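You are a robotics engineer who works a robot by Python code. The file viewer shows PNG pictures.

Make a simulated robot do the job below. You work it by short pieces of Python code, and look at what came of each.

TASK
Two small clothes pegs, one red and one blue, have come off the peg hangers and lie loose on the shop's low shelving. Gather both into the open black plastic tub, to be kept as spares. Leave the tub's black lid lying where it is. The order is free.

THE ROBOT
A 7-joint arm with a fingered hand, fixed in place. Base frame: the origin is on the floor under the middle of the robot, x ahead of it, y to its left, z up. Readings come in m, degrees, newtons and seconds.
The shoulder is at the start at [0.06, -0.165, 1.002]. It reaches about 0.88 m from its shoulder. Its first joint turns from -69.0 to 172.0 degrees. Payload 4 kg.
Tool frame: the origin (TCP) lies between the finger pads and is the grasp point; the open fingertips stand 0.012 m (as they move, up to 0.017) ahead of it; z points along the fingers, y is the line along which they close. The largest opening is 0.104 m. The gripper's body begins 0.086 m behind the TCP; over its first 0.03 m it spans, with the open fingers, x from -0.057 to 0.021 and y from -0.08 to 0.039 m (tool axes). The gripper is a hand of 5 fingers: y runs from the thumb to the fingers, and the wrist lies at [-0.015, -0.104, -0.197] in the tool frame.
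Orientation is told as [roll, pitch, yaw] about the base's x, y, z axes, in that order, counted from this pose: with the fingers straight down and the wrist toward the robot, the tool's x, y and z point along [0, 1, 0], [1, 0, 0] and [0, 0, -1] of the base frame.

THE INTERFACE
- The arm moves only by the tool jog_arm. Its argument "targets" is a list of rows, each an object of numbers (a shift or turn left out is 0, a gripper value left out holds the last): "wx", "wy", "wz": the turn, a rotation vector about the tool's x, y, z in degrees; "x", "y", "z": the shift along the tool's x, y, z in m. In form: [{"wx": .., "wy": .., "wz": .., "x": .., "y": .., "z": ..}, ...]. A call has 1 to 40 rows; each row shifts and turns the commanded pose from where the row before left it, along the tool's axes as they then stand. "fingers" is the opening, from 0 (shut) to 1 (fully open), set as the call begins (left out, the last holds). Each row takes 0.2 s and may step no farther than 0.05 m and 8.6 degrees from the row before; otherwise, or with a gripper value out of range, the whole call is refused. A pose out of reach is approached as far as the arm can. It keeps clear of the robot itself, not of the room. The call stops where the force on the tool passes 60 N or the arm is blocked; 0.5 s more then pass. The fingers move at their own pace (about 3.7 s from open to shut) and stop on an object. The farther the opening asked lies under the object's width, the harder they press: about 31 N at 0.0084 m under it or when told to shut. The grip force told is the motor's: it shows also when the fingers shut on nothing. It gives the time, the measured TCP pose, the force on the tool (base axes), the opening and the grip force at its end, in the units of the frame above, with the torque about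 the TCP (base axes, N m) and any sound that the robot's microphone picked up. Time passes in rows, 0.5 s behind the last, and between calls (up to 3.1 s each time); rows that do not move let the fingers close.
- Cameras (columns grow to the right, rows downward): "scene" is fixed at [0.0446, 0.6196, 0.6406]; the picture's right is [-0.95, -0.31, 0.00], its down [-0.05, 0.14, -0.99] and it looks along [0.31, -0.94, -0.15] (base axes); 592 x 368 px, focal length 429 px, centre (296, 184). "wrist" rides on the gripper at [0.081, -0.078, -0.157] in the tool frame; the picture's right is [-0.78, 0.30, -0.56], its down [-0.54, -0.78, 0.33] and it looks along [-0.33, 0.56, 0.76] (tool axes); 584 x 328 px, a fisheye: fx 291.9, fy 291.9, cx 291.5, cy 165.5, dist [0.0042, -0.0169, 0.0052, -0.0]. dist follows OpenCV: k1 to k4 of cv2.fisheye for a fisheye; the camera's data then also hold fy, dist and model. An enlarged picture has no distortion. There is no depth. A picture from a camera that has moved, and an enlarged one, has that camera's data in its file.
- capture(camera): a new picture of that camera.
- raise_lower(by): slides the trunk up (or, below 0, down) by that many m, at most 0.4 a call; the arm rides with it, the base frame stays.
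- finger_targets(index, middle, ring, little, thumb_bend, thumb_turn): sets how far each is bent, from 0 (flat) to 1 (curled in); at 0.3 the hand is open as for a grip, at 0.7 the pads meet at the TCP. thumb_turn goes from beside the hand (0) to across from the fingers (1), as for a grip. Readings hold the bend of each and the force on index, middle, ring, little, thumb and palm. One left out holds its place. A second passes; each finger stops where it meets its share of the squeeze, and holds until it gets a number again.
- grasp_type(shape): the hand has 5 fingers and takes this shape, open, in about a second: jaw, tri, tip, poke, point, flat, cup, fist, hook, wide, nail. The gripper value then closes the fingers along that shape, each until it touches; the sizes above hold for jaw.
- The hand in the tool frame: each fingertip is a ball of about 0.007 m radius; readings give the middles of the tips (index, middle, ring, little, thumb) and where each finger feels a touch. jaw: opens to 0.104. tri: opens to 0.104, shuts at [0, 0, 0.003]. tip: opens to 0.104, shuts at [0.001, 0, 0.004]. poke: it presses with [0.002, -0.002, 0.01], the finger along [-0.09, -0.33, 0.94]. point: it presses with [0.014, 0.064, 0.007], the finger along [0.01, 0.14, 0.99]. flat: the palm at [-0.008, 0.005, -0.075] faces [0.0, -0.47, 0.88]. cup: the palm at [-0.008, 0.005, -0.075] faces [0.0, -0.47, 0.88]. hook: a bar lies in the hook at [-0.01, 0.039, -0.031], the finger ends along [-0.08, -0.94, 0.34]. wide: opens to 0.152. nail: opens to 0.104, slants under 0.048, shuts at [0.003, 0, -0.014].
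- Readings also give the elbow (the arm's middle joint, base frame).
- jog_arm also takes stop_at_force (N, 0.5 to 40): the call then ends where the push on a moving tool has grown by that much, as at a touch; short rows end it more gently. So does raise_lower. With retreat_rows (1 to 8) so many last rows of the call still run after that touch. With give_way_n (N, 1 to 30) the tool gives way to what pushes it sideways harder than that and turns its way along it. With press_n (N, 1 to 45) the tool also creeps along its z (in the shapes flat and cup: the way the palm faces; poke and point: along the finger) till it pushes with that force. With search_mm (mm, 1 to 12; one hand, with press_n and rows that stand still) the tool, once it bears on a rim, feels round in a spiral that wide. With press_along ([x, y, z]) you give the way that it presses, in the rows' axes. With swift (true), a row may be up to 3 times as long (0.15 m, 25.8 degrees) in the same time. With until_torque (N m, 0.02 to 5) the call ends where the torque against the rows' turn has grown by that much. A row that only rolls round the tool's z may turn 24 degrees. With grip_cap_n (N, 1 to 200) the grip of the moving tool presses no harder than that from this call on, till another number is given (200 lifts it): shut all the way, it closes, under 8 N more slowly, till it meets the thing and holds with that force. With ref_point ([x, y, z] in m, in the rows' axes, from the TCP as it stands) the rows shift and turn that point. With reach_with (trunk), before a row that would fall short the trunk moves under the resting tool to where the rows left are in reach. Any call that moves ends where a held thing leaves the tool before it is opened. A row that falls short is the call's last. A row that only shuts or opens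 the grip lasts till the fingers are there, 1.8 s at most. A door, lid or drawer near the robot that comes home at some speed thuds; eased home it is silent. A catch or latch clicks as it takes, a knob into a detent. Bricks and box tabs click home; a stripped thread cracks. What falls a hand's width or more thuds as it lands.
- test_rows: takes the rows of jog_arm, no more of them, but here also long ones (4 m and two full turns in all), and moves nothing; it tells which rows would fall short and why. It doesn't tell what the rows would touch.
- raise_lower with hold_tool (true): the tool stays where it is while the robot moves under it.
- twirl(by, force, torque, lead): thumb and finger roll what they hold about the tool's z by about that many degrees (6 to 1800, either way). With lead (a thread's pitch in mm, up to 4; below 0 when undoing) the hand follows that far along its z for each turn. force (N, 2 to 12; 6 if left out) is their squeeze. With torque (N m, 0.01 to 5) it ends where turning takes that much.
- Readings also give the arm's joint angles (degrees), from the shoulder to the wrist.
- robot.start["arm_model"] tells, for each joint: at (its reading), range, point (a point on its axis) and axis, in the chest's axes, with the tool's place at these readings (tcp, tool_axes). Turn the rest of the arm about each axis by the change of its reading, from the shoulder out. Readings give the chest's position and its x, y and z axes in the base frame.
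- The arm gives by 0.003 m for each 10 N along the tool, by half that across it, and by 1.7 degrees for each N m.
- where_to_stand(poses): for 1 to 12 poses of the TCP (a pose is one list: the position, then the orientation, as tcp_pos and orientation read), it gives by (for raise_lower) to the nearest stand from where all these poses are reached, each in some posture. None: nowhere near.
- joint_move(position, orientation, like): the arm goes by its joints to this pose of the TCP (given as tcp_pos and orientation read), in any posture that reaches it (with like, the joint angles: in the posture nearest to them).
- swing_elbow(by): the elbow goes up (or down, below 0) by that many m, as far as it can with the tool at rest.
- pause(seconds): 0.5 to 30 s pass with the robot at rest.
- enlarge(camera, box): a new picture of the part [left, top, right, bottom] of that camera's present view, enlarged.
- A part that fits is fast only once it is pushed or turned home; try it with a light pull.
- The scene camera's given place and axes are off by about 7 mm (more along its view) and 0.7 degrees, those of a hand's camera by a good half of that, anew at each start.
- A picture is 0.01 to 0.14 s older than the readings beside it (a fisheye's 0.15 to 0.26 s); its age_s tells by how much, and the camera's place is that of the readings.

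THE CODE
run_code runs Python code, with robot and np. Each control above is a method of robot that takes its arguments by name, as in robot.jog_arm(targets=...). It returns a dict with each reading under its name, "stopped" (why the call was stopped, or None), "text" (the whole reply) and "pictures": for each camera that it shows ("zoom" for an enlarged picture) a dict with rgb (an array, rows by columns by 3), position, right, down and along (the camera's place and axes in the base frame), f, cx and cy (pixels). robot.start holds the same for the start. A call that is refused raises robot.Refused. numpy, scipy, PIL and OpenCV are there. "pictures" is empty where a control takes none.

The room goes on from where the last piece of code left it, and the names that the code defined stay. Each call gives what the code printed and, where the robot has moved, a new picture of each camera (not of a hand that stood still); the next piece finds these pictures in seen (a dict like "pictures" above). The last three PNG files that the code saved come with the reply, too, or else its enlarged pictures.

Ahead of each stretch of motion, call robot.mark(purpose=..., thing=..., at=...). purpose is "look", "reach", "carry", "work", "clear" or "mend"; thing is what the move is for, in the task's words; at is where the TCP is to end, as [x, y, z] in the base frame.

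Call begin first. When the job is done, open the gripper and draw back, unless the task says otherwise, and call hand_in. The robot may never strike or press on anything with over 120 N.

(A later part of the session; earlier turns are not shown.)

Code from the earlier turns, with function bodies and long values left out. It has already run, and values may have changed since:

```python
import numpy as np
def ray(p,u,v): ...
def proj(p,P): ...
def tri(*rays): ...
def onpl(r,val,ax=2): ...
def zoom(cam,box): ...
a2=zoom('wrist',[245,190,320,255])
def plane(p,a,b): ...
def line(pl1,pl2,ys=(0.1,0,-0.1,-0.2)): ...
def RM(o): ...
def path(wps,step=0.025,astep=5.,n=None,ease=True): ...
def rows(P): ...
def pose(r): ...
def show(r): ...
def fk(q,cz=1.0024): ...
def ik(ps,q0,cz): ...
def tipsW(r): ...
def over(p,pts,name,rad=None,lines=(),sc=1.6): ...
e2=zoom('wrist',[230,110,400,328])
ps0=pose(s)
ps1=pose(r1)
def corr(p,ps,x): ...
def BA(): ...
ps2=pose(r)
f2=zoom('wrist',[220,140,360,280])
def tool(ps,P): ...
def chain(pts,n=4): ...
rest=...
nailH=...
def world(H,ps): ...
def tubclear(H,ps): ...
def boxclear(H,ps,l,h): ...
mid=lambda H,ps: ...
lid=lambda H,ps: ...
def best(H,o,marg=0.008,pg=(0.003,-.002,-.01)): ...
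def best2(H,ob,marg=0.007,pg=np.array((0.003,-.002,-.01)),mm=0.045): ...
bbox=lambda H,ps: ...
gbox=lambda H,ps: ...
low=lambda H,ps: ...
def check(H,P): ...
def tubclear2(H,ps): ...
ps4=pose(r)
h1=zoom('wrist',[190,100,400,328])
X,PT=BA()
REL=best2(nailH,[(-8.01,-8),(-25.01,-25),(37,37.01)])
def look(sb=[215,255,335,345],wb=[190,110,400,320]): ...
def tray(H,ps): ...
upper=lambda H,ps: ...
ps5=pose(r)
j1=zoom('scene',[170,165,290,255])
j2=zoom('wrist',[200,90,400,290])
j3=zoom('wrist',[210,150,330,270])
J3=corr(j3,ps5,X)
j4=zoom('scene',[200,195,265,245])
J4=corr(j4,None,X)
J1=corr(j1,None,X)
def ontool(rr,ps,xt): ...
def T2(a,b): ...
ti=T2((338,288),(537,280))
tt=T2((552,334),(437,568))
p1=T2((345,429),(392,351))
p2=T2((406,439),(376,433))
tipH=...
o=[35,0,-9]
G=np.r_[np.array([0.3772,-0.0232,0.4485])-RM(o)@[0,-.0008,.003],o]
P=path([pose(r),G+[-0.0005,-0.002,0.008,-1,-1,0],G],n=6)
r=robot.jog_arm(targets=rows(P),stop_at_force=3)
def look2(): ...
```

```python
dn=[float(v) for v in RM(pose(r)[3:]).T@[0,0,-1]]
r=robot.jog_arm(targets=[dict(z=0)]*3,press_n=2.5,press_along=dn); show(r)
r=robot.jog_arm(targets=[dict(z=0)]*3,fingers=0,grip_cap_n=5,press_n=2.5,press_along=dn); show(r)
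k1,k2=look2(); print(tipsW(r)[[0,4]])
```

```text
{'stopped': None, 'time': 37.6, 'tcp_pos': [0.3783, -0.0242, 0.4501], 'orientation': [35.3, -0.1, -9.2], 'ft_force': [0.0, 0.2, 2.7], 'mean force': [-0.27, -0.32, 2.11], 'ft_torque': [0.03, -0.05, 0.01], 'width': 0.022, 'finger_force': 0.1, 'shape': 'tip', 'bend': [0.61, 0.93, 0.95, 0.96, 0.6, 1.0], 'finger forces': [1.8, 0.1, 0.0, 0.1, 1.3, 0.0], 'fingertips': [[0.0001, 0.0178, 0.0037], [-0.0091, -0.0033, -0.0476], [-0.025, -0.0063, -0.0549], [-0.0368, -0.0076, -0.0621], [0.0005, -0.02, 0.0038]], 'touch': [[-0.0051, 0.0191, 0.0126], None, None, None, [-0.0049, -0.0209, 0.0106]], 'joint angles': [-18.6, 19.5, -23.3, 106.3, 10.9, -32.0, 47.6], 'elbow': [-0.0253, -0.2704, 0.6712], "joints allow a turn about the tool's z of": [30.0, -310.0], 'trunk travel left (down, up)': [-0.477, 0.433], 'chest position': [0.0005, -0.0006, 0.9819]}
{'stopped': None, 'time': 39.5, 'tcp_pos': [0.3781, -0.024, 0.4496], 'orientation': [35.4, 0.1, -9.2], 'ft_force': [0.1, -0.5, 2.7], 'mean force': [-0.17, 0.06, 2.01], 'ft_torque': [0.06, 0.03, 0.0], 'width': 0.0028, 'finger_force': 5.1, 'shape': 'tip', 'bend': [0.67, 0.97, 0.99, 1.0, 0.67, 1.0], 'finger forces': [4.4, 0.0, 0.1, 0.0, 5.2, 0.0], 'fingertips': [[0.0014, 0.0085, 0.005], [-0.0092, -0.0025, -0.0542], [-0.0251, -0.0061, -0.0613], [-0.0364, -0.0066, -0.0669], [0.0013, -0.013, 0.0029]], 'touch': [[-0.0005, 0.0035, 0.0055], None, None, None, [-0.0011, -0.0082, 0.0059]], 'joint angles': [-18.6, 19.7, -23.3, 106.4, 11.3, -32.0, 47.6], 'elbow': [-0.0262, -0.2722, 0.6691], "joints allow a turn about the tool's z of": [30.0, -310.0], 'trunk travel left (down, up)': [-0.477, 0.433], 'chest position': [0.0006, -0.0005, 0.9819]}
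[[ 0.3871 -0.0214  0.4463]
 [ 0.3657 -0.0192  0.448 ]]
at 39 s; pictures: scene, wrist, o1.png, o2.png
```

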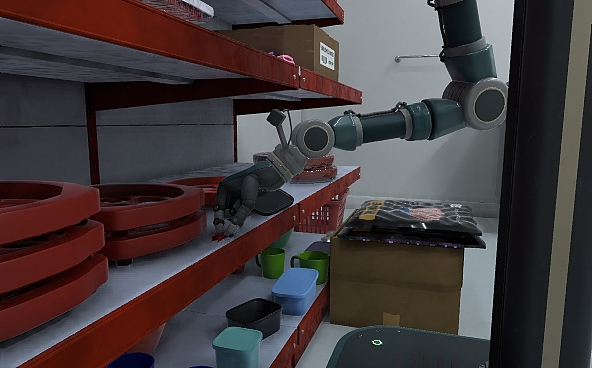

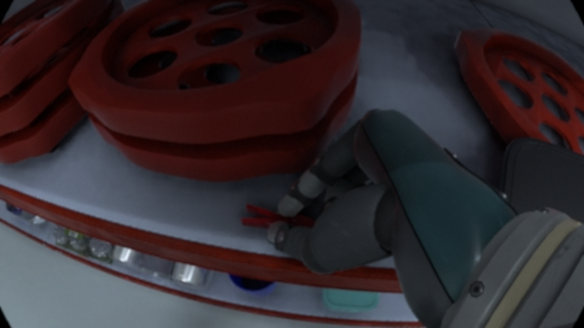

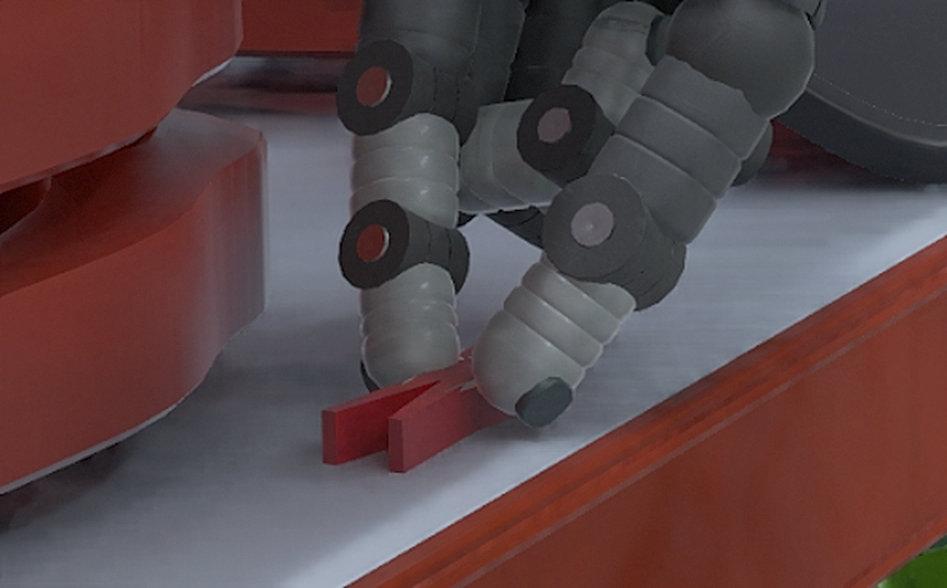

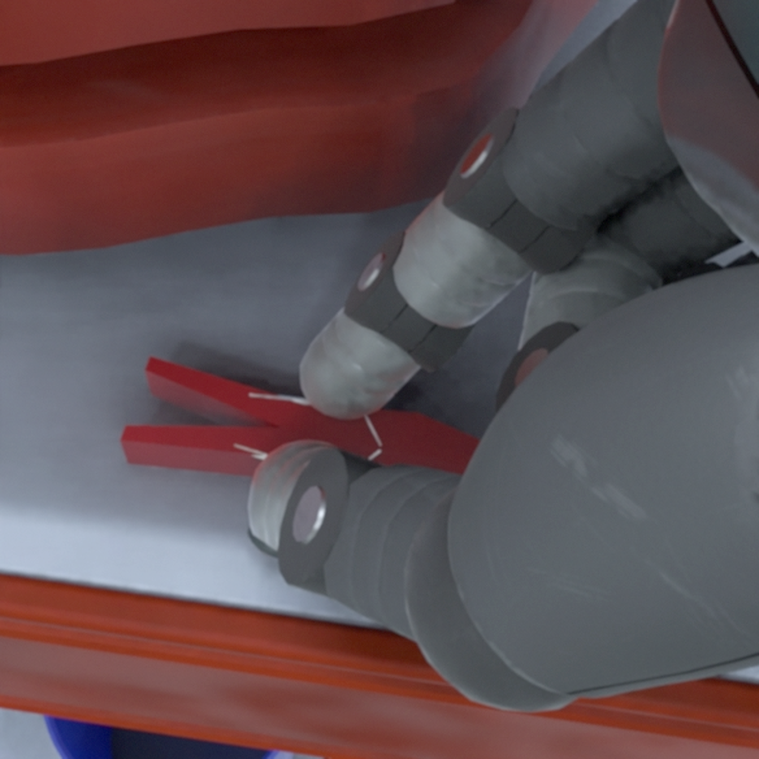

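```python
cur=pose(r)
robot.mark(purpose='carry',thing='red clothes peg',at=[float(v) for v in cur[:3]+[0,0,0.02]])
r=robot.jog_arm(targets=rows(path([cur,cur+[0,0,0.02,0,0,0]],n=3))); show(r)
r6=r;ps6=pose(r)
k1=zoom('scene',[190,195,260,247]); k2=zoom('wrist',[220,150,360,280])
over(corr(k1,None,X),[],'o1.png'); over(corr(k2,pose(r),X),[],'o2.png',sc=1.3)
```

```text
{'stopped': 'stopped in row 3: the held thing left the tool; the commanded pose is now the measured one', 'time': 40.5, 'tcp_pos': [0.3768, -0.024, 0.4697], 'orientation': [35.3, 0.0, -9.3], 'ft_force': [-0.6, -0.5, 0.0], 'ft_torque': [-0.01, 0.0, 0.0], 'width': 0.0001, 'finger_force': 1.3, 'shape': 'tip', 'bend': [0.69, 0.95, 0.97, 0.98, 0.7, 1.0], 'finger forces': [0.0, 0.1, 0.0, 0.0, 0.0, 0.1], 'fingertips': [[0.0015, 0.0057, 0.0039], [-0.0096, -0.0042, -0.0498], [-0.0251, -0.007, -0.0581], [-0.0362, -0.0081, -0.063], [-0.0002, -0.0084, 0.003]], 'joint angles': [-19.1, 19.9, -22.7, 110.1, 11.0, -35.3, 48.0], 'elbow': [-0.0277, -0.2735, 0.6694], "joints allow a turn about the tool's z of": [40.0, -310.0], 'trunk travel left (down, up)': [-0.477, 0.433], 'chest position': [0.0007, -0.0006, 0.9819], 'stopped in row 3': 'the held thing left the tool; the commanded pose is now the measured one'}
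at 40 s; pictures: scene, wrist, o1.png, o2.png
```

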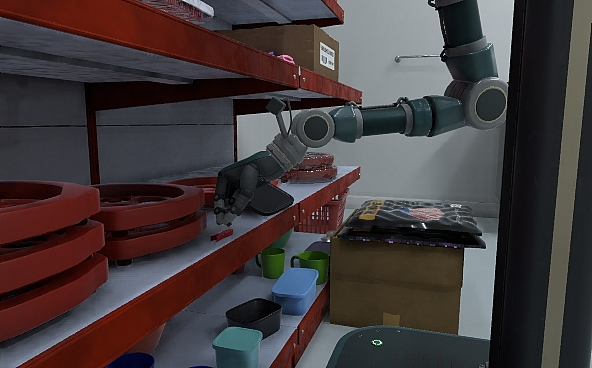

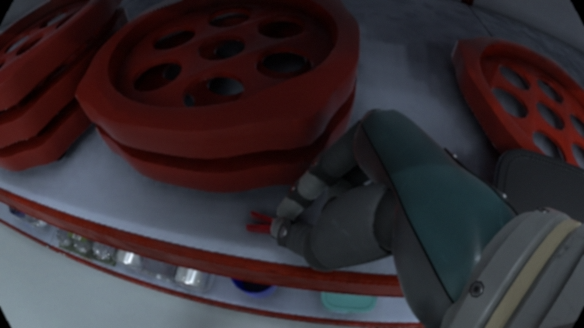

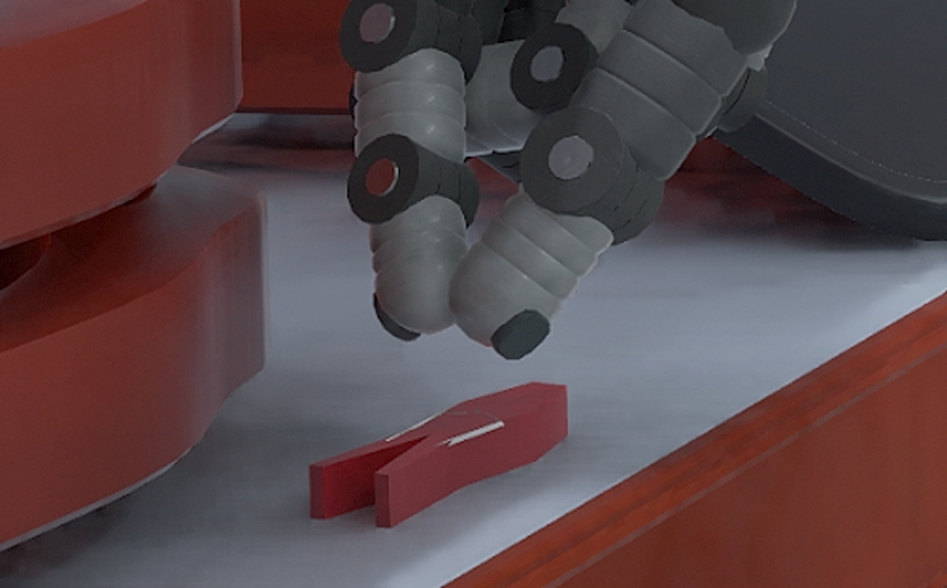

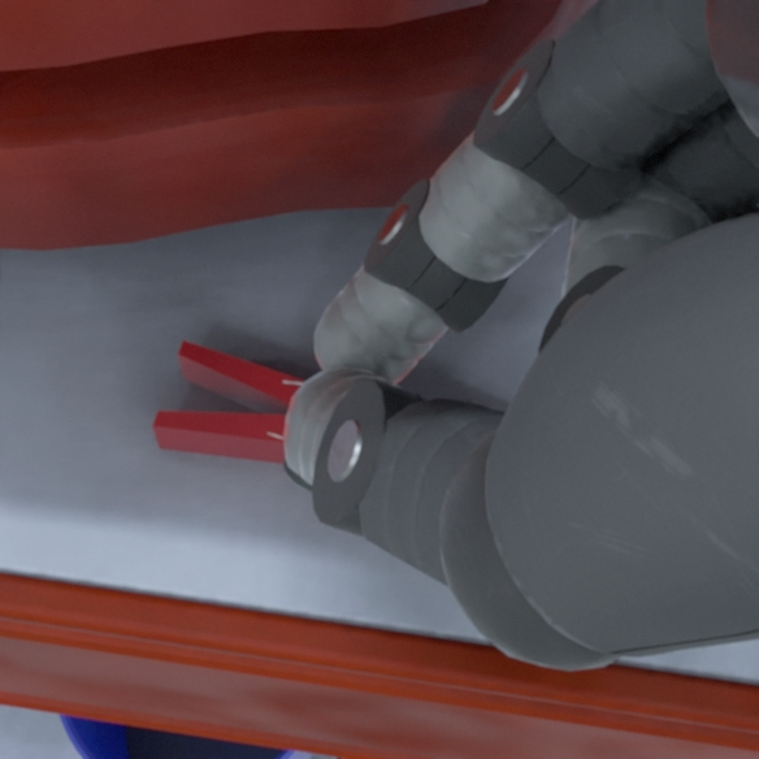

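```python
K1=corr(k1,None,X)
pp=[onpl(ray(K1,q[0]/1.6,q[1]/1.6),0.4465) for q in [(317,465),(382,474),(549,383)]];print(pp)
hm=(pp[0]+pp[1])/2;ax=hm-pp[2];print('yaw',-np.degrees(np.arctan2(ax[0],ax[1])),'mid',(hm+pp[2])/2)
nailE=np.concatenate([nailH[:28],rest])
for o in [(0,0,-8),(10,0,-15),(0,0,-30)]:
    for y in (-0.024,-0.05,-0.06,-0.07):
        ps=np.r_[np.array([0.377,y,0.446])-RM(o)@[0.003,0,-.014],o];print(o,y,round(tray(nailE,ps),4))
lw=zoom('wrist',[440,100,584,240]);over(corr(lw,ps6,X),[],'o1.png',sc=1.0)
```

```text
[array([0.3867, 0.007 , 0.4465]), array([0.3753, 0.0085, 0.4465]), array([ 0.3759, -0.0464,  0.4465])]
yaw -5.4000607212376055 mid [ 0.3784 -0.0193  0.4465]
(0, 0, -8) -0.024 -0.0162
(0, 0, -8) -0.05 0.0065
(0, 0, -8) -0.06 0.0153
(0, 0, -8) -0.07 0.024
(10, 0, -15) -0.024 -0.0064
(10, 0, -15) -0.05 0.0163
(10, 0, -15) -0.06 0.025
(10, 0, -15) -0.07 0.0337
(0, 0, -30) -0.024 0.0007
(0, 0, -30) -0.05 0.0162
(0, 0, -30) -0.06 0.0243
(0, 0, -30) -0.07 0.033
at 40 s; pictures: o1.png
```

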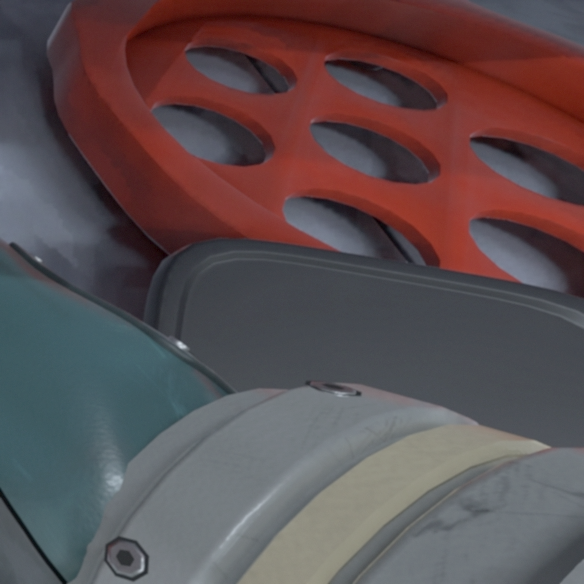

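```python
cur=pose(r)
G2=np.array([0.3778,-0.0235,0.4505,35,0,-7])
robot.mark(purpose='mend',thing='red clothes peg',at=[0.380,-0.068,0.45])
r=robot.jog_arm(targets=rows(path([cur,G2],n=6)),fingers=0.2,stop_at_force=3); show(r)
dn=[float(v) for v in RM(pose(r)[3:]).T@[0,0,-1]]
if r['tcp_pos'][2]<0.4535:
    r=robot.jog_arm(targets=[dict(z=0)]*3,fingers=0,grip_cap_n=4,press_n=2,press_along=dn); show(r)
k1,k2=look2()
```

```text
{'stopped': None, 'time': 42.0, 'tcp_pos': [0.3791, -0.0214, 0.4503], 'orientation': [35.3, 0.1, -7.1], 'ft_force': [-0.1, 0.4, 2.5], 'ft_torque': [0.05, 0.02, 0.03], 'width': 0.0195, 'finger_force': 0.0, 'shape': 'tip', 'bend': [0.61, 0.93, 0.95, 0.96, 0.62, 1.0], 'finger forces': [1.6, 0.0, 0.1, 0.1, 0.5, 0.0], 'fingertips': [[-0.0005, 0.0167, 0.0044], [-0.0097, -0.004, -0.0464], [-0.0239, -0.0074, -0.0564], [-0.0352, -0.0092, -0.0626], [0.001, -0.0181, 0.0027]], 'touch': [[-0.0058, 0.0177, 0.0115], None, None, None, [-0.0049, -0.0202, 0.0104]], 'joint angles': [-17.1, 21.5, -24.8, 105.9, 13.8, -31.9, 46.4], 'elbow': [-0.0177, -0.282, 0.6727], "joints allow a turn about the tool's z of": [40.0, -310.0], 'trunk travel left (down, up)': [-0.477, 0.433], 'chest position': [0.0007, -0.0006, 0.9819]}
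{'stopped': None, 'time': 43.7, 'tcp_pos': [0.3802, -0.0243, 0.4502], 'orientation': [35.3, 0.2, -7.1], 'ft_force': [0.3, 0.0, 0.6], 'mean force': [-0.05, -0.17, 1.96], 'ft_torque': [0.0, 0.05, 0.01], 'width': 0.0047, 'finger_force': 3.5, 'shape': 'tip', 'bend': [0.68, 0.98, 0.99, 1.0, 0.66, 1.0], 'finger forces': [3.3, 0.1, 0.0, 0.0, 4.7, 0.1], 'fingertips': [[0.0014, 0.0077, 0.0049], [-0.0091, -0.0038, -0.0541], [-0.0246, -0.0065, -0.0605], [-0.0363, -0.0066, -0.0671], [0.0006, -0.0127, 0.0024]], 'touch': [[0.0002, 0.0036, 0.0043], None, None, None, [-0.0021, -0.0087, 0.0056]], 'joint angles': [-17.1, 21.5, -24.7, 105.9, 13.8, -32.0, 46.4], 'elbow': [-0.0165, -0.2824, 0.6735], "joints allow a turn about the tool's z of": [40.0, -310.0], 'trunk travel left (down, up)': [-0.477, 0.433], 'chest position': [0.0007, -0.0007, 0.9819]}
at 44 s; pictures: scene, wrist, o1.png, o2.png
```

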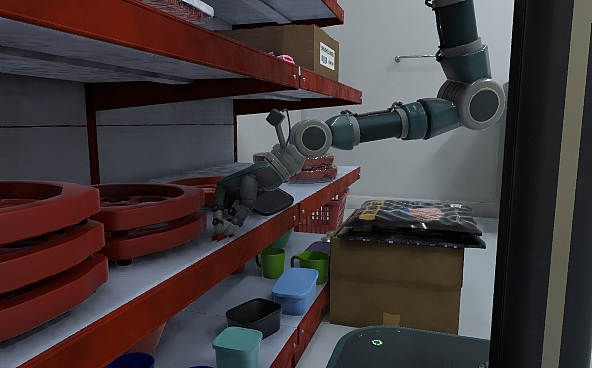

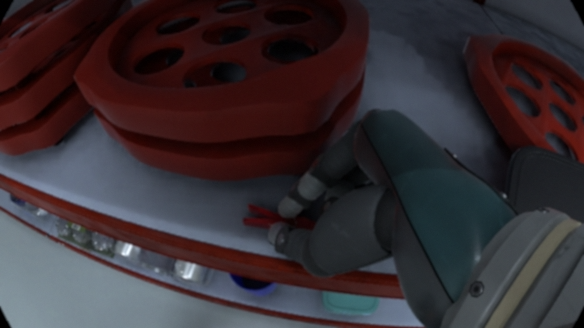

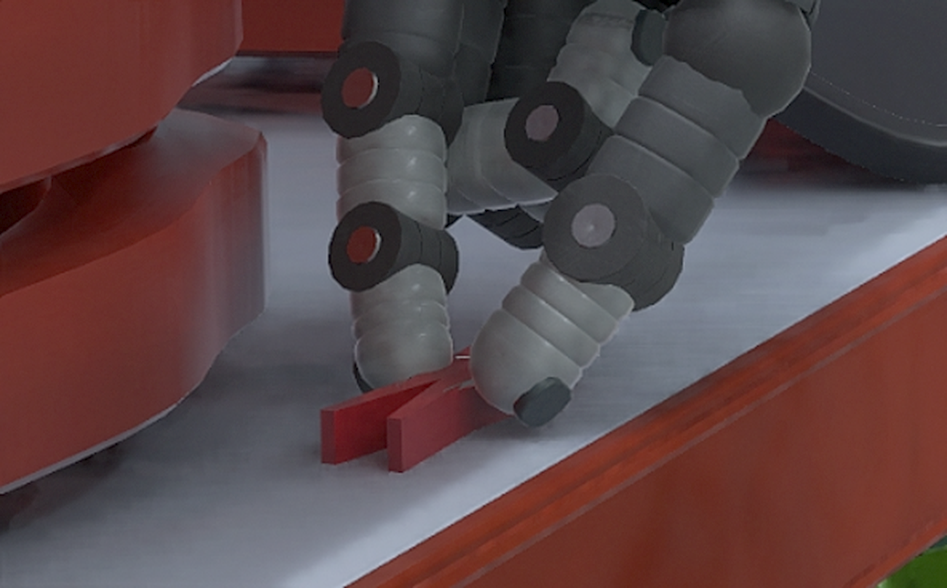

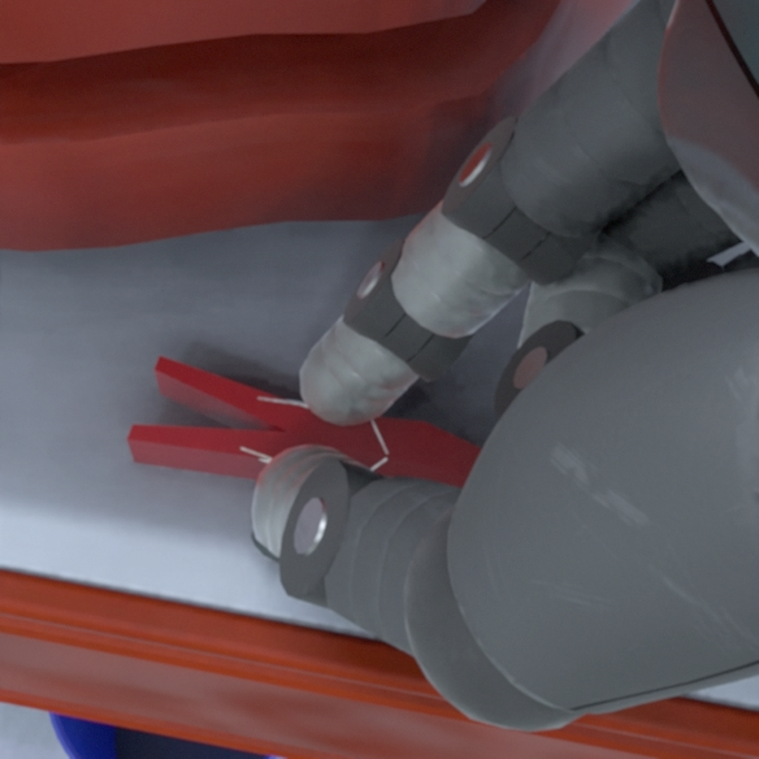

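```python
cur=pose(r)
r=robot.jog_arm(targets=rows(path([cur,cur+[0.002,-0.045,0,0,0,0]],n=7)),press_n=2,press_along=dn); show(r)
k1=zoom('scene',[195,195,275,250]); k2=zoom('wrist',[220,130,370,280])
over(corr(k1,None,X),[],'o1.png'); over(corr(k2,pose(r),X),[],'o2.png',sc=1.3)
```

```text
{'stopped': None, 'time': 45.5, 'tcp_pos': [0.3814, -0.0677, 0.4508], 'orientation': [35.3, 0.2, -7.1], 'ft_force': [-0.5, 1.4, 3.3], 'ft_torque': [0.0, 0.08, -0.02], 'width': 0.0048, 'finger_force': 3.0, 'shape': 'tip', 'bend': [0.68, 0.97, 0.99, 1.0, 0.66, 1.0], 'finger forces': [3.1, 0.1, 0.0, 0.0, 5.3, 0.0], 'fingertips': [[0.0014, 0.0077, 0.0049], [-0.0091, -0.0035, -0.0524], [-0.0246, -0.0065, -0.0605], [-0.037, -0.0074, -0.0668], [0.0006, -0.0127, 0.0024]], 'touch': [[0.0007, 0.0018, 0.0049], None, None, None, [-0.0024, -0.0104, 0.0068]], 'joint angles': [-17.2, 29.0, -23.7, 105.8, 20.9, -28.6, 46.1], 'elbow': [-0.0136, -0.3256, 0.6905], "joints allow a turn about the tool's z of": [80.0, -310.0], 'trunk travel left (down, up)': [-0.477, 0.433], 'chest position': [0.0006, -0.0009, 0.9819]}
at 46 s; pictures: scene, wrist, o1.png, o2.png
```

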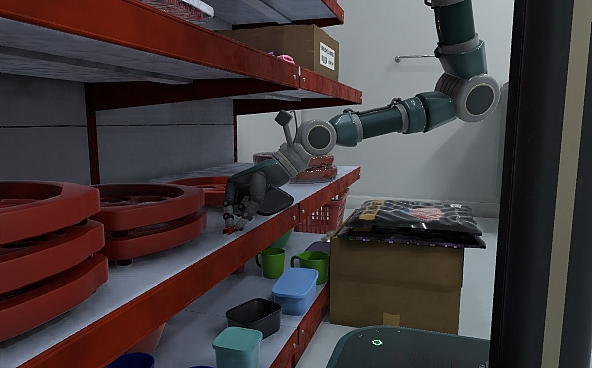

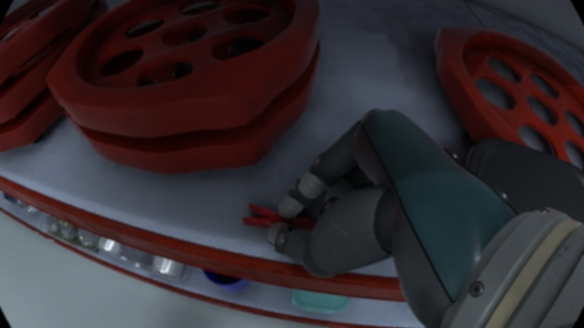

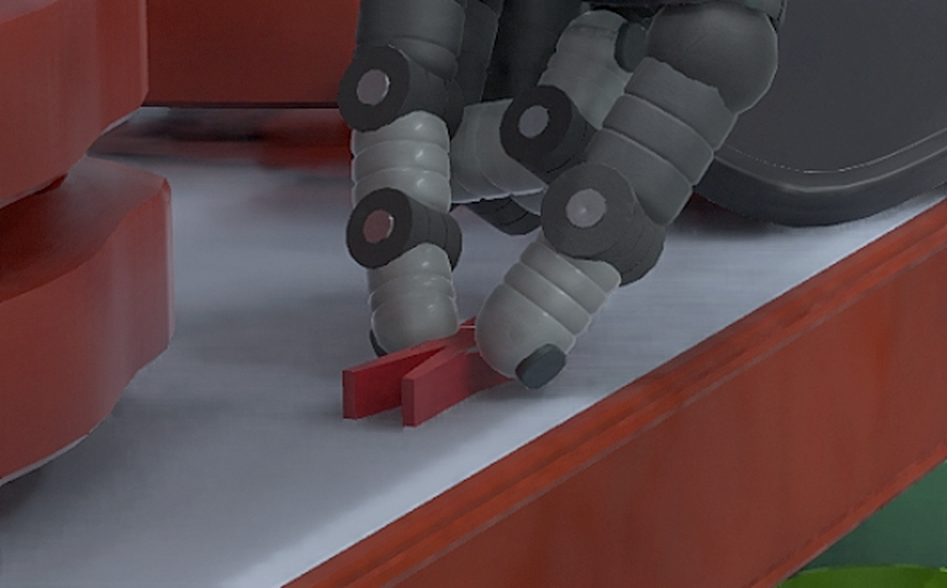

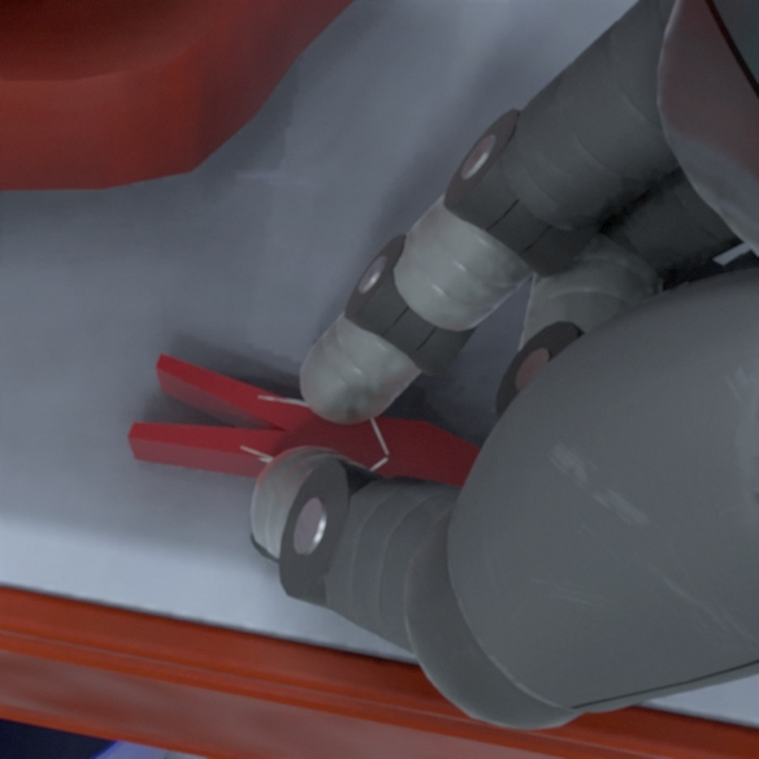

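```python
cur=pose(r)
robot.mark(purpose='mend',thing='red clothes peg',at=[0.379,-0.069,0.432])
P=path([cur,[0.3805,-0.069,0.457,28,0,-7],[0.380,-0.069,0.462,0,0,-6]],step=0.005,astep=8,n=7)
r=robot.jog_arm(targets=[dict(z=0)]+rows(P),fingers=0.5)
r=robot.grasp_type(shape='nail'); show(r)
k1=zoom('scene',[200,205,260,243]); k2=zoom('wrist',[220,160,340,280])
over(corr(k1,None,X),[],'o1.png'); over(corr(k2,pose(r),X),[],'o2.png',sc=1.3)
```

```text
{'stopped': None, 'time': 49.5, 'tcp_pos': [0.3802, -0.0705, 0.4598], 'orientation': [-0.4, -0.1, -5.8], 'ft_force': [0.2, 0.9, 0.4], 'ft_torque': [0.0, 0.01, -0.02], 'width': 0.0908, 'finger_force': 0.1, 'shape': 'nail', 'bend': [0.31, 0.93, 0.95, 0.96, 0.35, 0.98], 'finger forces': [0.1, 0.1, 0.1, 0.0, 0.0, 0.0], 'fingertips': [[0.0002, 0.058, 0.0014], [-0.0088, -0.0049, -0.0471], [-0.0245, -0.0075, -0.0548], [-0.0358, -0.0082, -0.0623], [-0.0004, -0.0592, 0.001]], 'joint angles': [-13.7, 13.8, -28.3, 112.8, -18.7, -65.2, 41.3], 'elbow': [-0.0032, -0.2347, 0.6588], 'trunk travel left (down, up)': [-0.477, 0.433], 'chest position': [0.0009, -0.0003, 0.9819]}
at 50 s; pictures: scene, wrist, o1.png, o2.png
```

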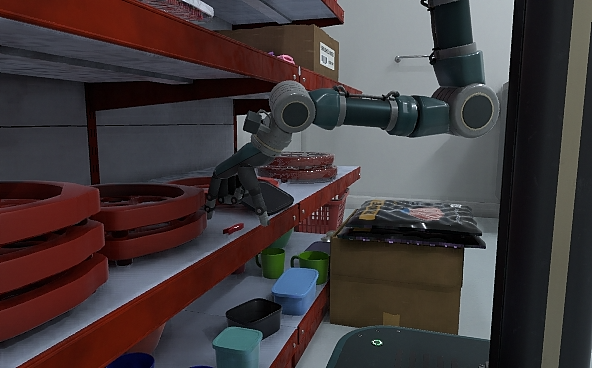

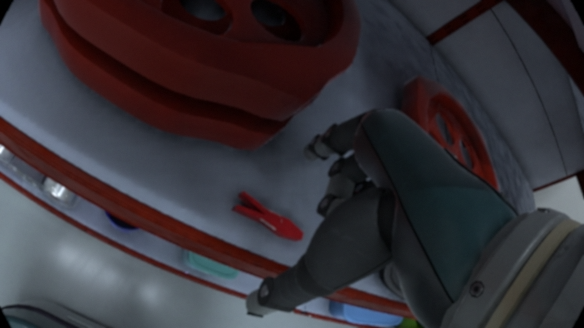

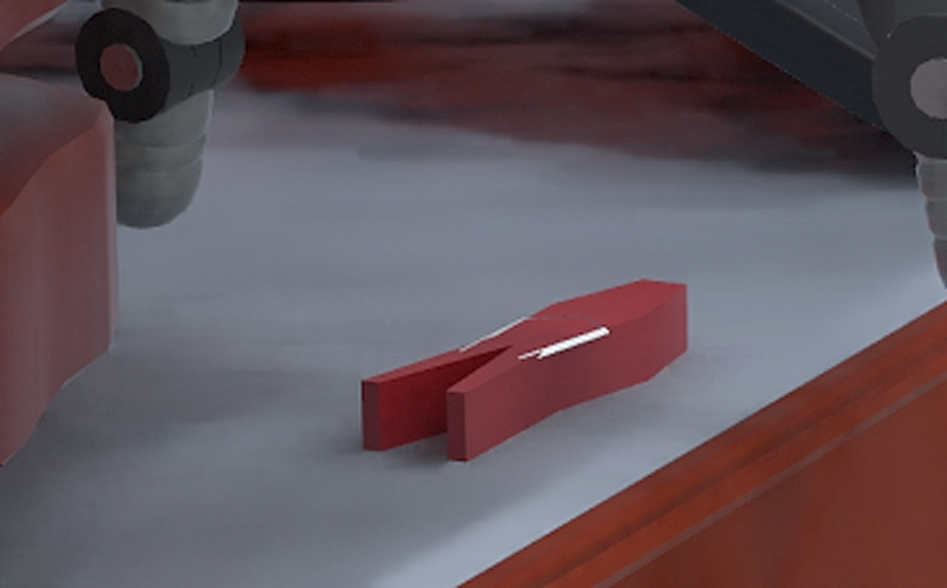

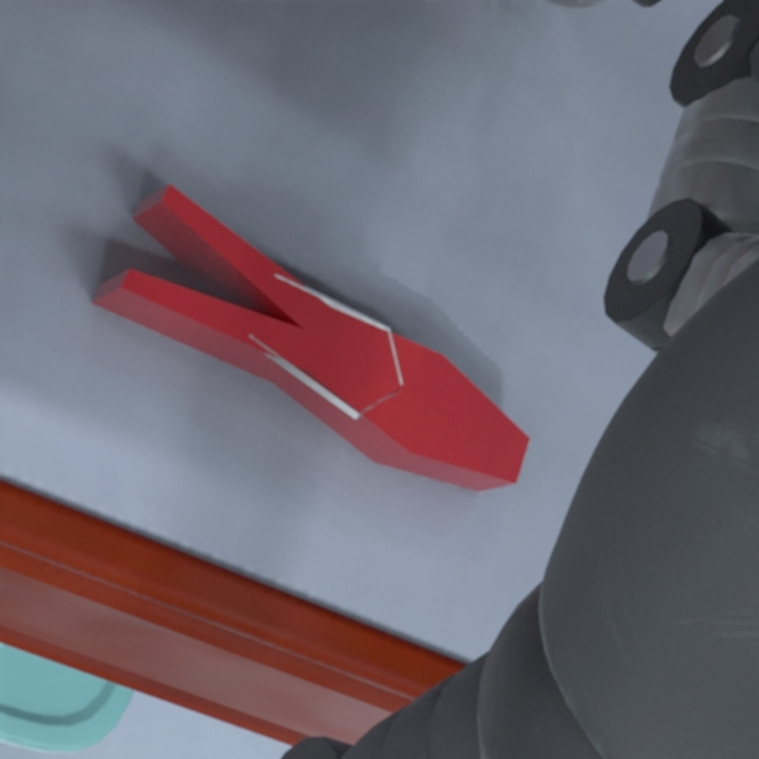

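```python
K1=corr(k1,None,X);K2=corr(k2,pose(r),X)
res=[]
for K,sc,qs in [(K1,1.6,[(369,381),(457,392),(664,282)]),(K2,1.3,[(168,190),(127,275),(522,460)])]:
    pp=[onpl(ray(K,q[0]/sc,q[1]/sc),0.4465) for q in qs]
    hm=(pp[0]+pp[1])/2;ax=hm-pp[2];res.append(np.r_[(hm+pp[2])/2,-np.degrees(np.arctan2(ax[0],ax[1]))])
print(res);m=np.mean(res,0);o=[0,0,m[3]]
G3=np.r_[m[:3]-RM(o)@[0.0035,-0.001,0],o];G3[2]=0.433;print(G3,tray(nailE,G3))
cur=pose(r);mid1=np.r_[G3[:2],0.458,o]
r=robot.jog_arm(targets=rows(path([cur,mid1],n=10)),fingers=0.225); show(r)
assert r['fingertips'][0][2]<-0.008 and r['fingertips'][4][2]<-0.008
r=robot.jog_arm(targets=rows(path([(pose(r)+mid1)/2,G3],n=4)),stop_at_force=3); show(r)
r=robot.jog_arm(targets=[dict(z=0)]*3,press_n=3); show(r)
k1=zoom('scene',[195,195,275,250]); k2=zoom('wrist',[240,150,360,270])
over(corr(k1,None,X),[],'o1.png'); over(corr(k2,pose(r),X),[],'o2.png',sc=1.0)
```

```text
[array([ 0.3787, -0.0631,  0.4465, -6.2448]), array([ 0.3792, -0.066 ,  0.4465, -6.397 ])]
[ 0.3796 -0.0682  0.433   0.      0.     -6.3209] 0.017025755527750312
{'stopped': None, 'time': 55.4, 'tcp_pos': [0.3782, -0.0678, 0.4591], 'orientation': [0.2, 0.2, -6.3], 'ft_force': [0.0, 1.1, 0.8], 'ft_torque': [0.01, -0.01, -0.01], 'width': 0.0235, 'finger_force': 0.0, 'shape': 'nail', 'bend': [0.72, 0.93, 0.95, 0.96, 0.5, 1.0], 'finger forces': [0.0, 0.0, 0.0, 0.1, 0.0, 0.0], 'fingertips': [[0.0031, 0.0192, -0.0143], [-0.0088, -0.0049, -0.0471], [-0.0245, -0.0075, -0.0548], [-0.0358, -0.0082, -0.0623], [0.0023, -0.0198, -0.0158]], 'joint angles': [-13.8, 13.4, -28.2, 112.5, -18.6, -65.1, 41.8], 'elbow': [-0.0025, -0.2355, 0.6565], "joints allow a turn about the tool's z of": [40.0, -280.0], 'trunk travel left (down, up)': [-0.477, 0.433], 'chest position': [0.0009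, -0.0003, 0.9819]}
{'stopped': None, 'time': 56.9, 'tcp_pos': [0.3802, -0.0677, 0.4332], 'orientation': [0.2, -0.2, -6.3], 'ft_force': [-0.8, -0.5, -0.3], 'ft_torque': [0.0, 0.02, 0.04], 'width': 0.0235, 'finger_force': 0.0, 'shape': 'nail', 'bend': [0.72, 0.93, 0.95, 0.96, 0.5, 1.0], 'finger forces': [0.0, 0.1, 0.0, 0.1, 0.0, 0.0], 'fingertips': [[0.0031, 0.0192, -0.0143], [-0.0088, -0.0049, -0.0471], [-0.0245, -0.0075, -0.0548], [-0.0358, -0.0082, -0.0623], [0.0023, -0.0198, -0.0158]], 'joint angles': [-13.5, 13.4, -28.9, 107.7, -20.2, -60.8, 44.3], 'elbow': [-0.0035, -0.2328, 0.6528], "joints allow a turn about the tool's z of": [30.0, -280.0], 'trunk travel left (down, up)': [-0.477, 0.433], 'chest position': [0.0009, -0.0003, 0.9815]}
{'stopped': None, 'time': 57.7, 'tcp_pos': [0.3798, -0.0682, 0.4303], 'orientation': [0.2, -0.3, -6.3], 'ft_force': [-0.7, -1.1, 3.2], 'mean force': [-0.3, 0.1, 0.48], 'ft_torque': [0.03, 0.04, 0.0], 'width': 0.0234, 'finger_force': 0.1, 'shape': 'nail', 'bend': [0.72, 0.93, 0.95, 0.96, 0.5, 1.0], 'finger forces': [1.1, 0.0, 0.0, 0.1, 2.2, 0.0], 'fingertips': [[0.0031, 0.0192, -0.0143], [-0.0088, -0.0049, -0.0471], [-0.0245, -0.0075, -0.0548], [-0.0358, -0.0082, -0.0623], [0.0023, -0.0198, -0.0158]], 'touch': [[0.0059, 0.0137, -0.0067], None, None, None, [0.0016, -0.0184, -0.007]], 'joint angles': [-13.5, 13.3, -28.9, 107.2, -20.2, -60.4, 44.4], 'elbow': [-0.0035, -0.2328, 0.6528], "joints allow a turn about the tool's z of": [30.0, -280.0], 'trunk travel left (down, up)': [-0.477, 0.433], 'chest position': [0.0006, -0.0003, 0.9816]}
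at 58 s; pictures: scene, wrist, o1.png, o2.png
```

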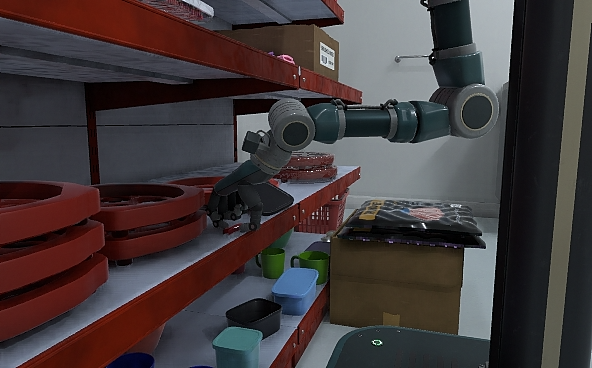

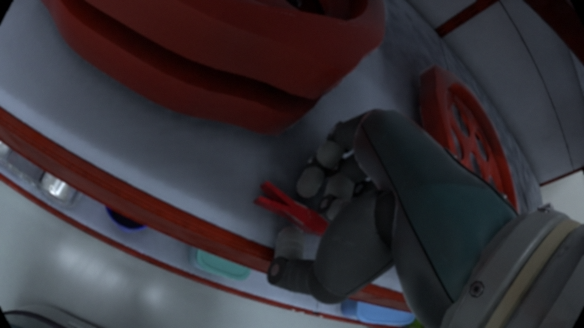

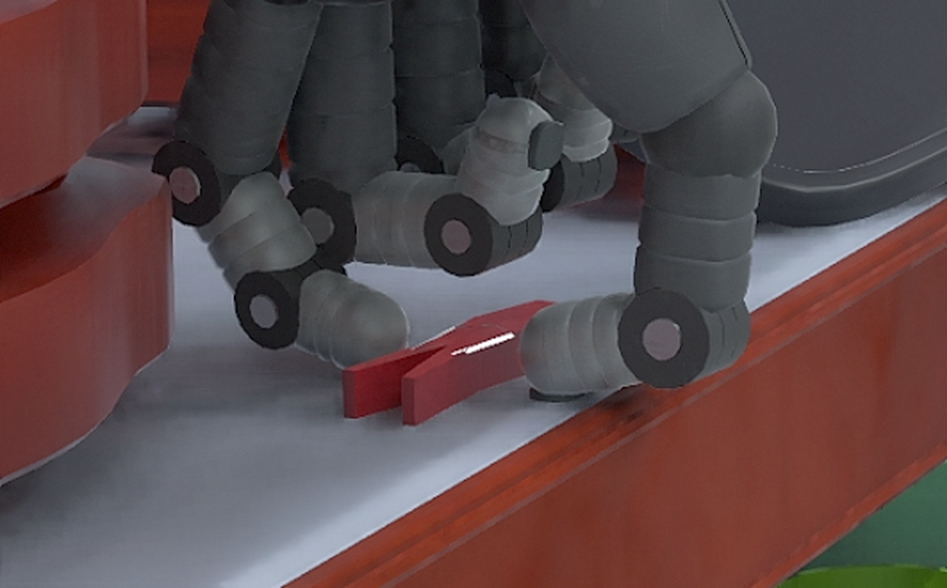

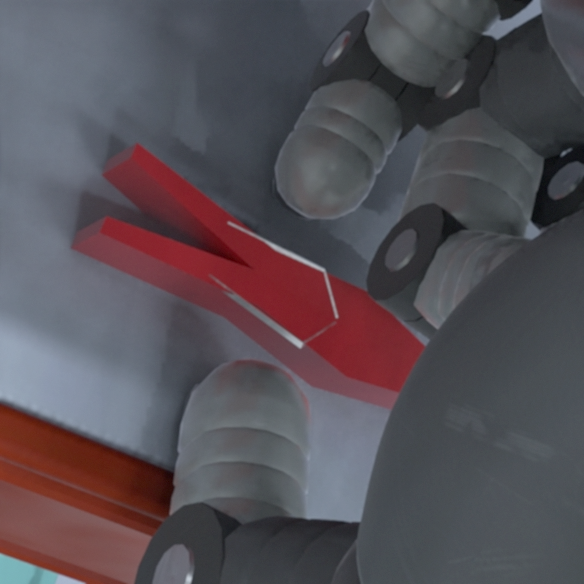

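```python
r=robot.jog_arm(targets=[dict(z=0)]*3,fingers=0,grip_cap_n=5,press_n=3); show(r)
robot.mark(purpose='carry',thing='red clothes peg',at=[0.38,-0.068,0.455])
r=robot.jog_arm(targets=[dict(z=-0.008)]*3); show(r)
k1=zoom('scene',[195,180,285,245]); k2=zoom('wrist',[240,150,360,270])
over(corr(k1,None,X),[],'o1.png'); over(corr(k2,pose(r),X),[],'o2.png',sc=1.0)
```

```text
{'stopped': None, 'time': 59.6, 'tcp_pos': [0.3798, -0.0684, 0.4304], 'orientation': [0.2, -0.3, -6.3], 'ft_force': [1.1, -0.7, 3.1], 'mean force': [0.7, -0.46, 2.59], 'ft_torque': [0.02, -0.02, -0.01], 'width': 0.0062, 'finger_force': 4.5, 'shape': 'nail', 'bend': [0.75, 0.98, 0.99, 1.0, 0.5, 1.0], 'finger forces': [6.1, 0.0, 0.0, 0.0, 3.0, 0.2], 'fingertips': [[0.0045, 0.0089, -0.015], [-0.0092, -0.0039, -0.054], [-0.0255, -0.0065, -0.0608], [-0.036, -0.0065, -0.0666], [0.0032, -0.013, -0.0148]], 'touch': [[0.0039, 0.0076, -0.0093], None, None, None, [0.0011, -0.0065, -0.0132]], 'joint angles': [-13.5, 13.3, -28.9, 107.2, -20.3, -60.3, 44.4], 'elbow': [-0.0035, -0.2328, 0.6528], "joints allow a turn about the tool's z of": [30.0, -280.0], 'trunk travel left (down, up)': [-0.477, 0.433], 'chest position': [0.0008, -0.0003, 0.9815]}
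{'stopped': None, 'time': 60.7, 'tcp_pos': [0.3789, -0.0683, 0.4536], 'orientation': [0.2, -0.2, -6.3], 'ft_force': [-0.2, 1.3, -1.1], 'ft_torque': [0.03, -0.01, 0.02], 'width': 0.0052, 'finger_force': 2.9, 'shape': 'nail', 'bend': [0.75, 0.98, 1.0, 1.0, 0.5, 1.0], 'finger forces': [2.9, 0.0, 0.0, 0.0, 3.1, 0.1], 'fingertips': [[0.0037, 0.0083, -0.014], [-0.0092, -0.0039, -0.054], [-0.0247, -0.0056, -0.0619], [-0.0376, -0.0071, -0.0672], [0.0012, -0.0127, -0.014]], 'touch': [[0.0014, 0.0027, -0.0108], None, None, None, [0.0003, -0.0069, -0.0139]], 'joint angles': [-13.6, 13.6, -28.6, 111.6, -19.1, -64.2, 42.6], 'elbow': [-0.0015, -0.2317, 0.6524], "joints allow a turn about the tool's z of": [40.0, -280.0], 'trunk travel left (down, up)': [-0.477, 0.433], 'chest position': [0.0009, -0.0003, 0.9815]}
at 61 s; pictures: scene, wrist, o1.png, o2.png
```

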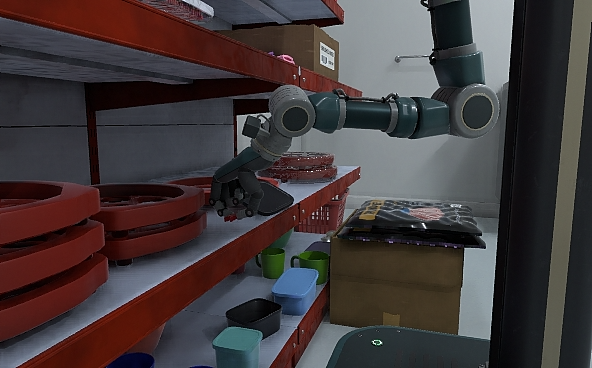

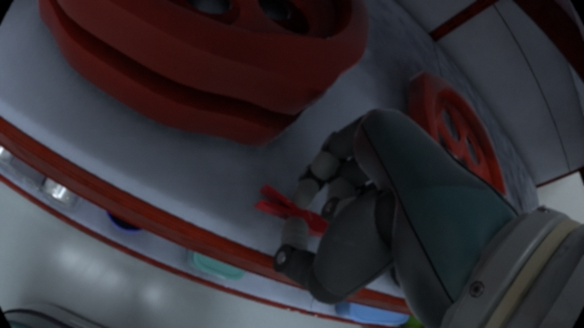

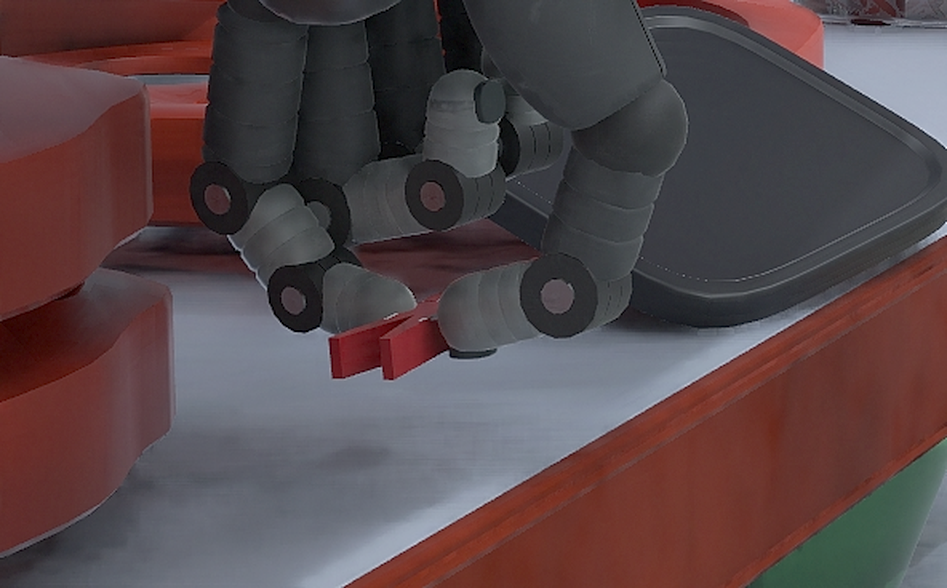

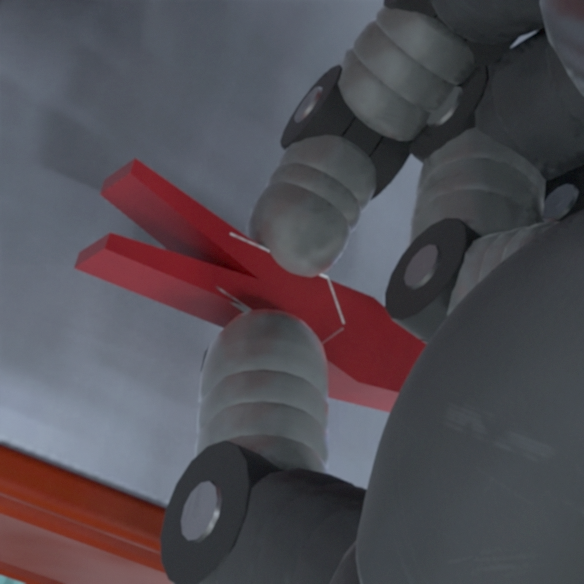

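```python
cur=pose(r)
PA=path([cur,[0.335,-0.085,0.458,0,-1,-3],[0.292,-0.14,0.459,-1,-5,7],[0.284,-0.23,0.457,-4,-15,22],[0.296,-0.318,0.455,-8,-25,37]],step=0.028,astep=5)
print([round(min(float(f(nailH,ps)) for ps in PA),3) for f in (mid,lid,tray,upper)], min(mid(nailH,PA[-1]-[0,0,d,0,0,0]) for d in np.linspace(0,.245,26)))
print(robot.test_rows(targets=rows(PA))['text'])
k3=zoom('wrist',[240,150,360,270]); over(k3,[],'o1.png',sc=1.0)
```

```text
[0.017, 0.02, 0.018, 0.042] 0.018715207366345583
every row is in reach
fingertips at the last pose, as now bent (base frame): [[0.294, -0.312, 0.472], [0.276, -0.334, 0.504], [0.28, -0.35, 0.513], [0.284, -0.361, 0.518], [0.28, -0.325, 0.464]]
at 61 s; pictures: scene, wrist, o1.png
```

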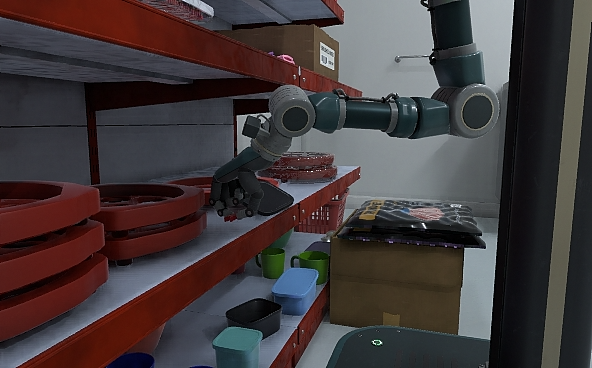

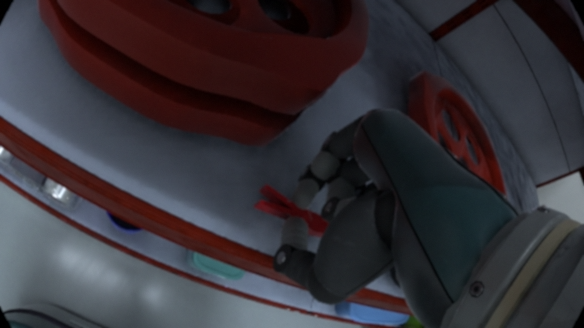

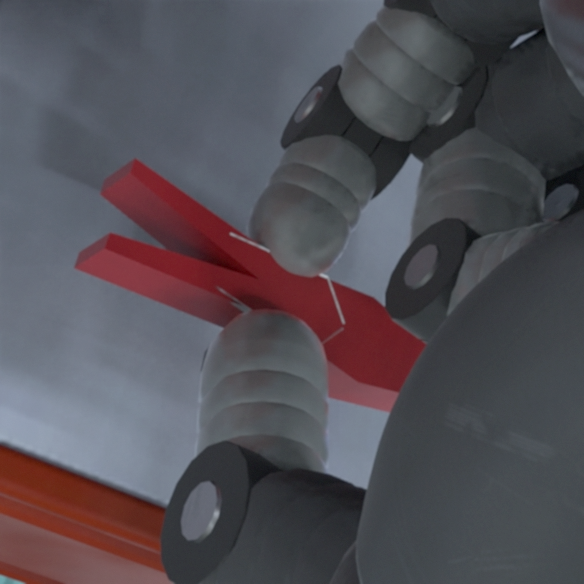

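```python
robot.mark(purpose='carry',thing='red clothes peg',at=[0.469,-0.288,0.147])
r=robot.jog_arm(targets=rows(PA)); show(r)
assert r['stopped'] is None and np.linalg.norm(pose(r)[:3]-PA[-1][:3])<0.006
r=robot.raise_lower(by=-0.245); show(r)
assert r['stopped'] is None and r['finger forces'][0]>1
PB=path([pose(r),[0.38,-0.303,0.207,-8,-27,37],[0.448,-0.290,0.199,-8,-27,37],[0.464,-0.286,0.18,-8,-26,37]],step=0.025)
t=robot.test_rows(targets=rows(np.r_[PB,[REL]]))['text'];print(t)
assert t.startswith('every row')
r=robot.jog_arm(targets=rows(PB)); show(r)
i1,i2=look()
```

```text
{'stopped': None, 'time': 64.0, 'tcp_pos': [0.2975, -0.3167, 0.4557], 'orientation': [-7.9, -25.0, 36.9], 'ft_force': [0.6, -1.3, 0.0], 'ft_torque': [0.02, -0.01, 0.01], 'width': 0.0052, 'finger_force': 3.2, 'shape': 'nail', 'bend': [0.75, 0.98, 0.99, 1.0, 0.5, 1.0], 'finger forces': [2.9, 0.1, 0.1, 0.0, 3.0, 0.0], 'fingertips': [[0.0037, 0.0083, -0.014], [-0.0092, -0.0039, -0.054], [-0.0247, -0.0056, -0.0619], [-0.0376, -0.0071, -0.0672], [0.0012, -0.0127, -0.014]], 'touch': [[0.0006, 0.0029, -0.0106], None, None, None, [0.001, -0.0076, -0.0134]], 'joint angles': [-46.0, 47.7, 2.1, 96.7, -22.5, 23.9, 44.7], 'elbow': [-0.0896, -0.4166, 0.8097], "joints allow a turn about the tool's z of": [100.0, -210.0], 'trunk travel left (down, up)': [-0.477, 0.433], 'chest position': [-0.0002, -0.0031, 0.9811]}
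{'stopped': None, 'time': 67.6, 'tcp_pos': [0.2948, -0.3174, 0.2108], 'orientation': [-8.0, -24.9, 37.0], 'ft_force': [-0.3, 0.0, 0.0], 'ft_torque': [0.02, 0.01, 0.0], 'width': 0.0052, 'finger_force': 2.8, 'shape': 'nail', 'bend': [0.75, 0.98, 0.99, 1.0, 0.5, 1.0], 'finger forces': [3.1, 0.1, 0.1, 0.0, 3.1, 0.0], 'fingertips': [[0.0037, 0.0083, -0.014], [-0.0092, -0.0039, -0.054], [-0.0247, -0.0056, -0.0619], [-0.0376, -0.0071, -0.0672], [0.0012, -0.0127, -0.014]], 'touch': [[0.0012, 0.0028, -0.0106], None, None, None, [0.0009, -0.0068, -0.0132]], 'joint angles': [-46.1, 47.4, 2.6, 96.8, -23.7, 24.0, 45.7], 'elbow': [-0.0911, -0.415, 0.5625], 'trunk travel left (down, up)': [-0.232, 0.678], 'chest position': [-0.0006, -0.0029, 0.7372]}
every row is in reach
fingertips at the last pose, as now bent (base frame): [[0.469, -0.282, 0.162], [0.45, -0.304, 0.195], [0.454, -0.32, 0.203], [0.458, -0.331, 0.209], [0.454, -0.295, 0.155]]
{'stopped': None, 'time': 70.6, 'tcp_pos': [0.4648, -0.2863, 0.1806], 'orientation': [-8.0, -26.1, 37.1], 'ft_force': [-0.6, -0.7, 0.6], 'ft_torque': [0.01, -0.02, -0.01], 'width': 0.0052, 'finger_force': 3.1, 'shape': 'nail', 'bend': [0.75, 0.98, 0.99, 1.0, 0.5, 1.0], 'finger forces': [3.0, 0.0, 0.1, 0.1, 3.0, 0.0], 'fingertips': [[0.0037, 0.0083, -0.014], [-0.0092, -0.0039, -0.054], [-0.0247, -0.0056, -0.0619], [-0.0376, -0.0071, -0.0672], [0.0012, -0.0127, -0.014]], 'touch': [[0.0015, 0.0034, -0.0107], None, None, None, [0.0011, -0.0068, -0.0133]], 'joint angles': [-6.0, 47.6, -26.0, 77.8, -27.3, 19.0, 55.9], 'elbow': [0.0521, -0.4113, 0.4995], "joints allow a turn about the tool's z of": [130.0, -240.0], 'trunk travel left (down, up)': [-0.232, 0.678], 'chest position': [0.0002, -0.0006, 0.7357]}
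at 71 s; pictures: scene, wrist, o1.png, o2.png
```

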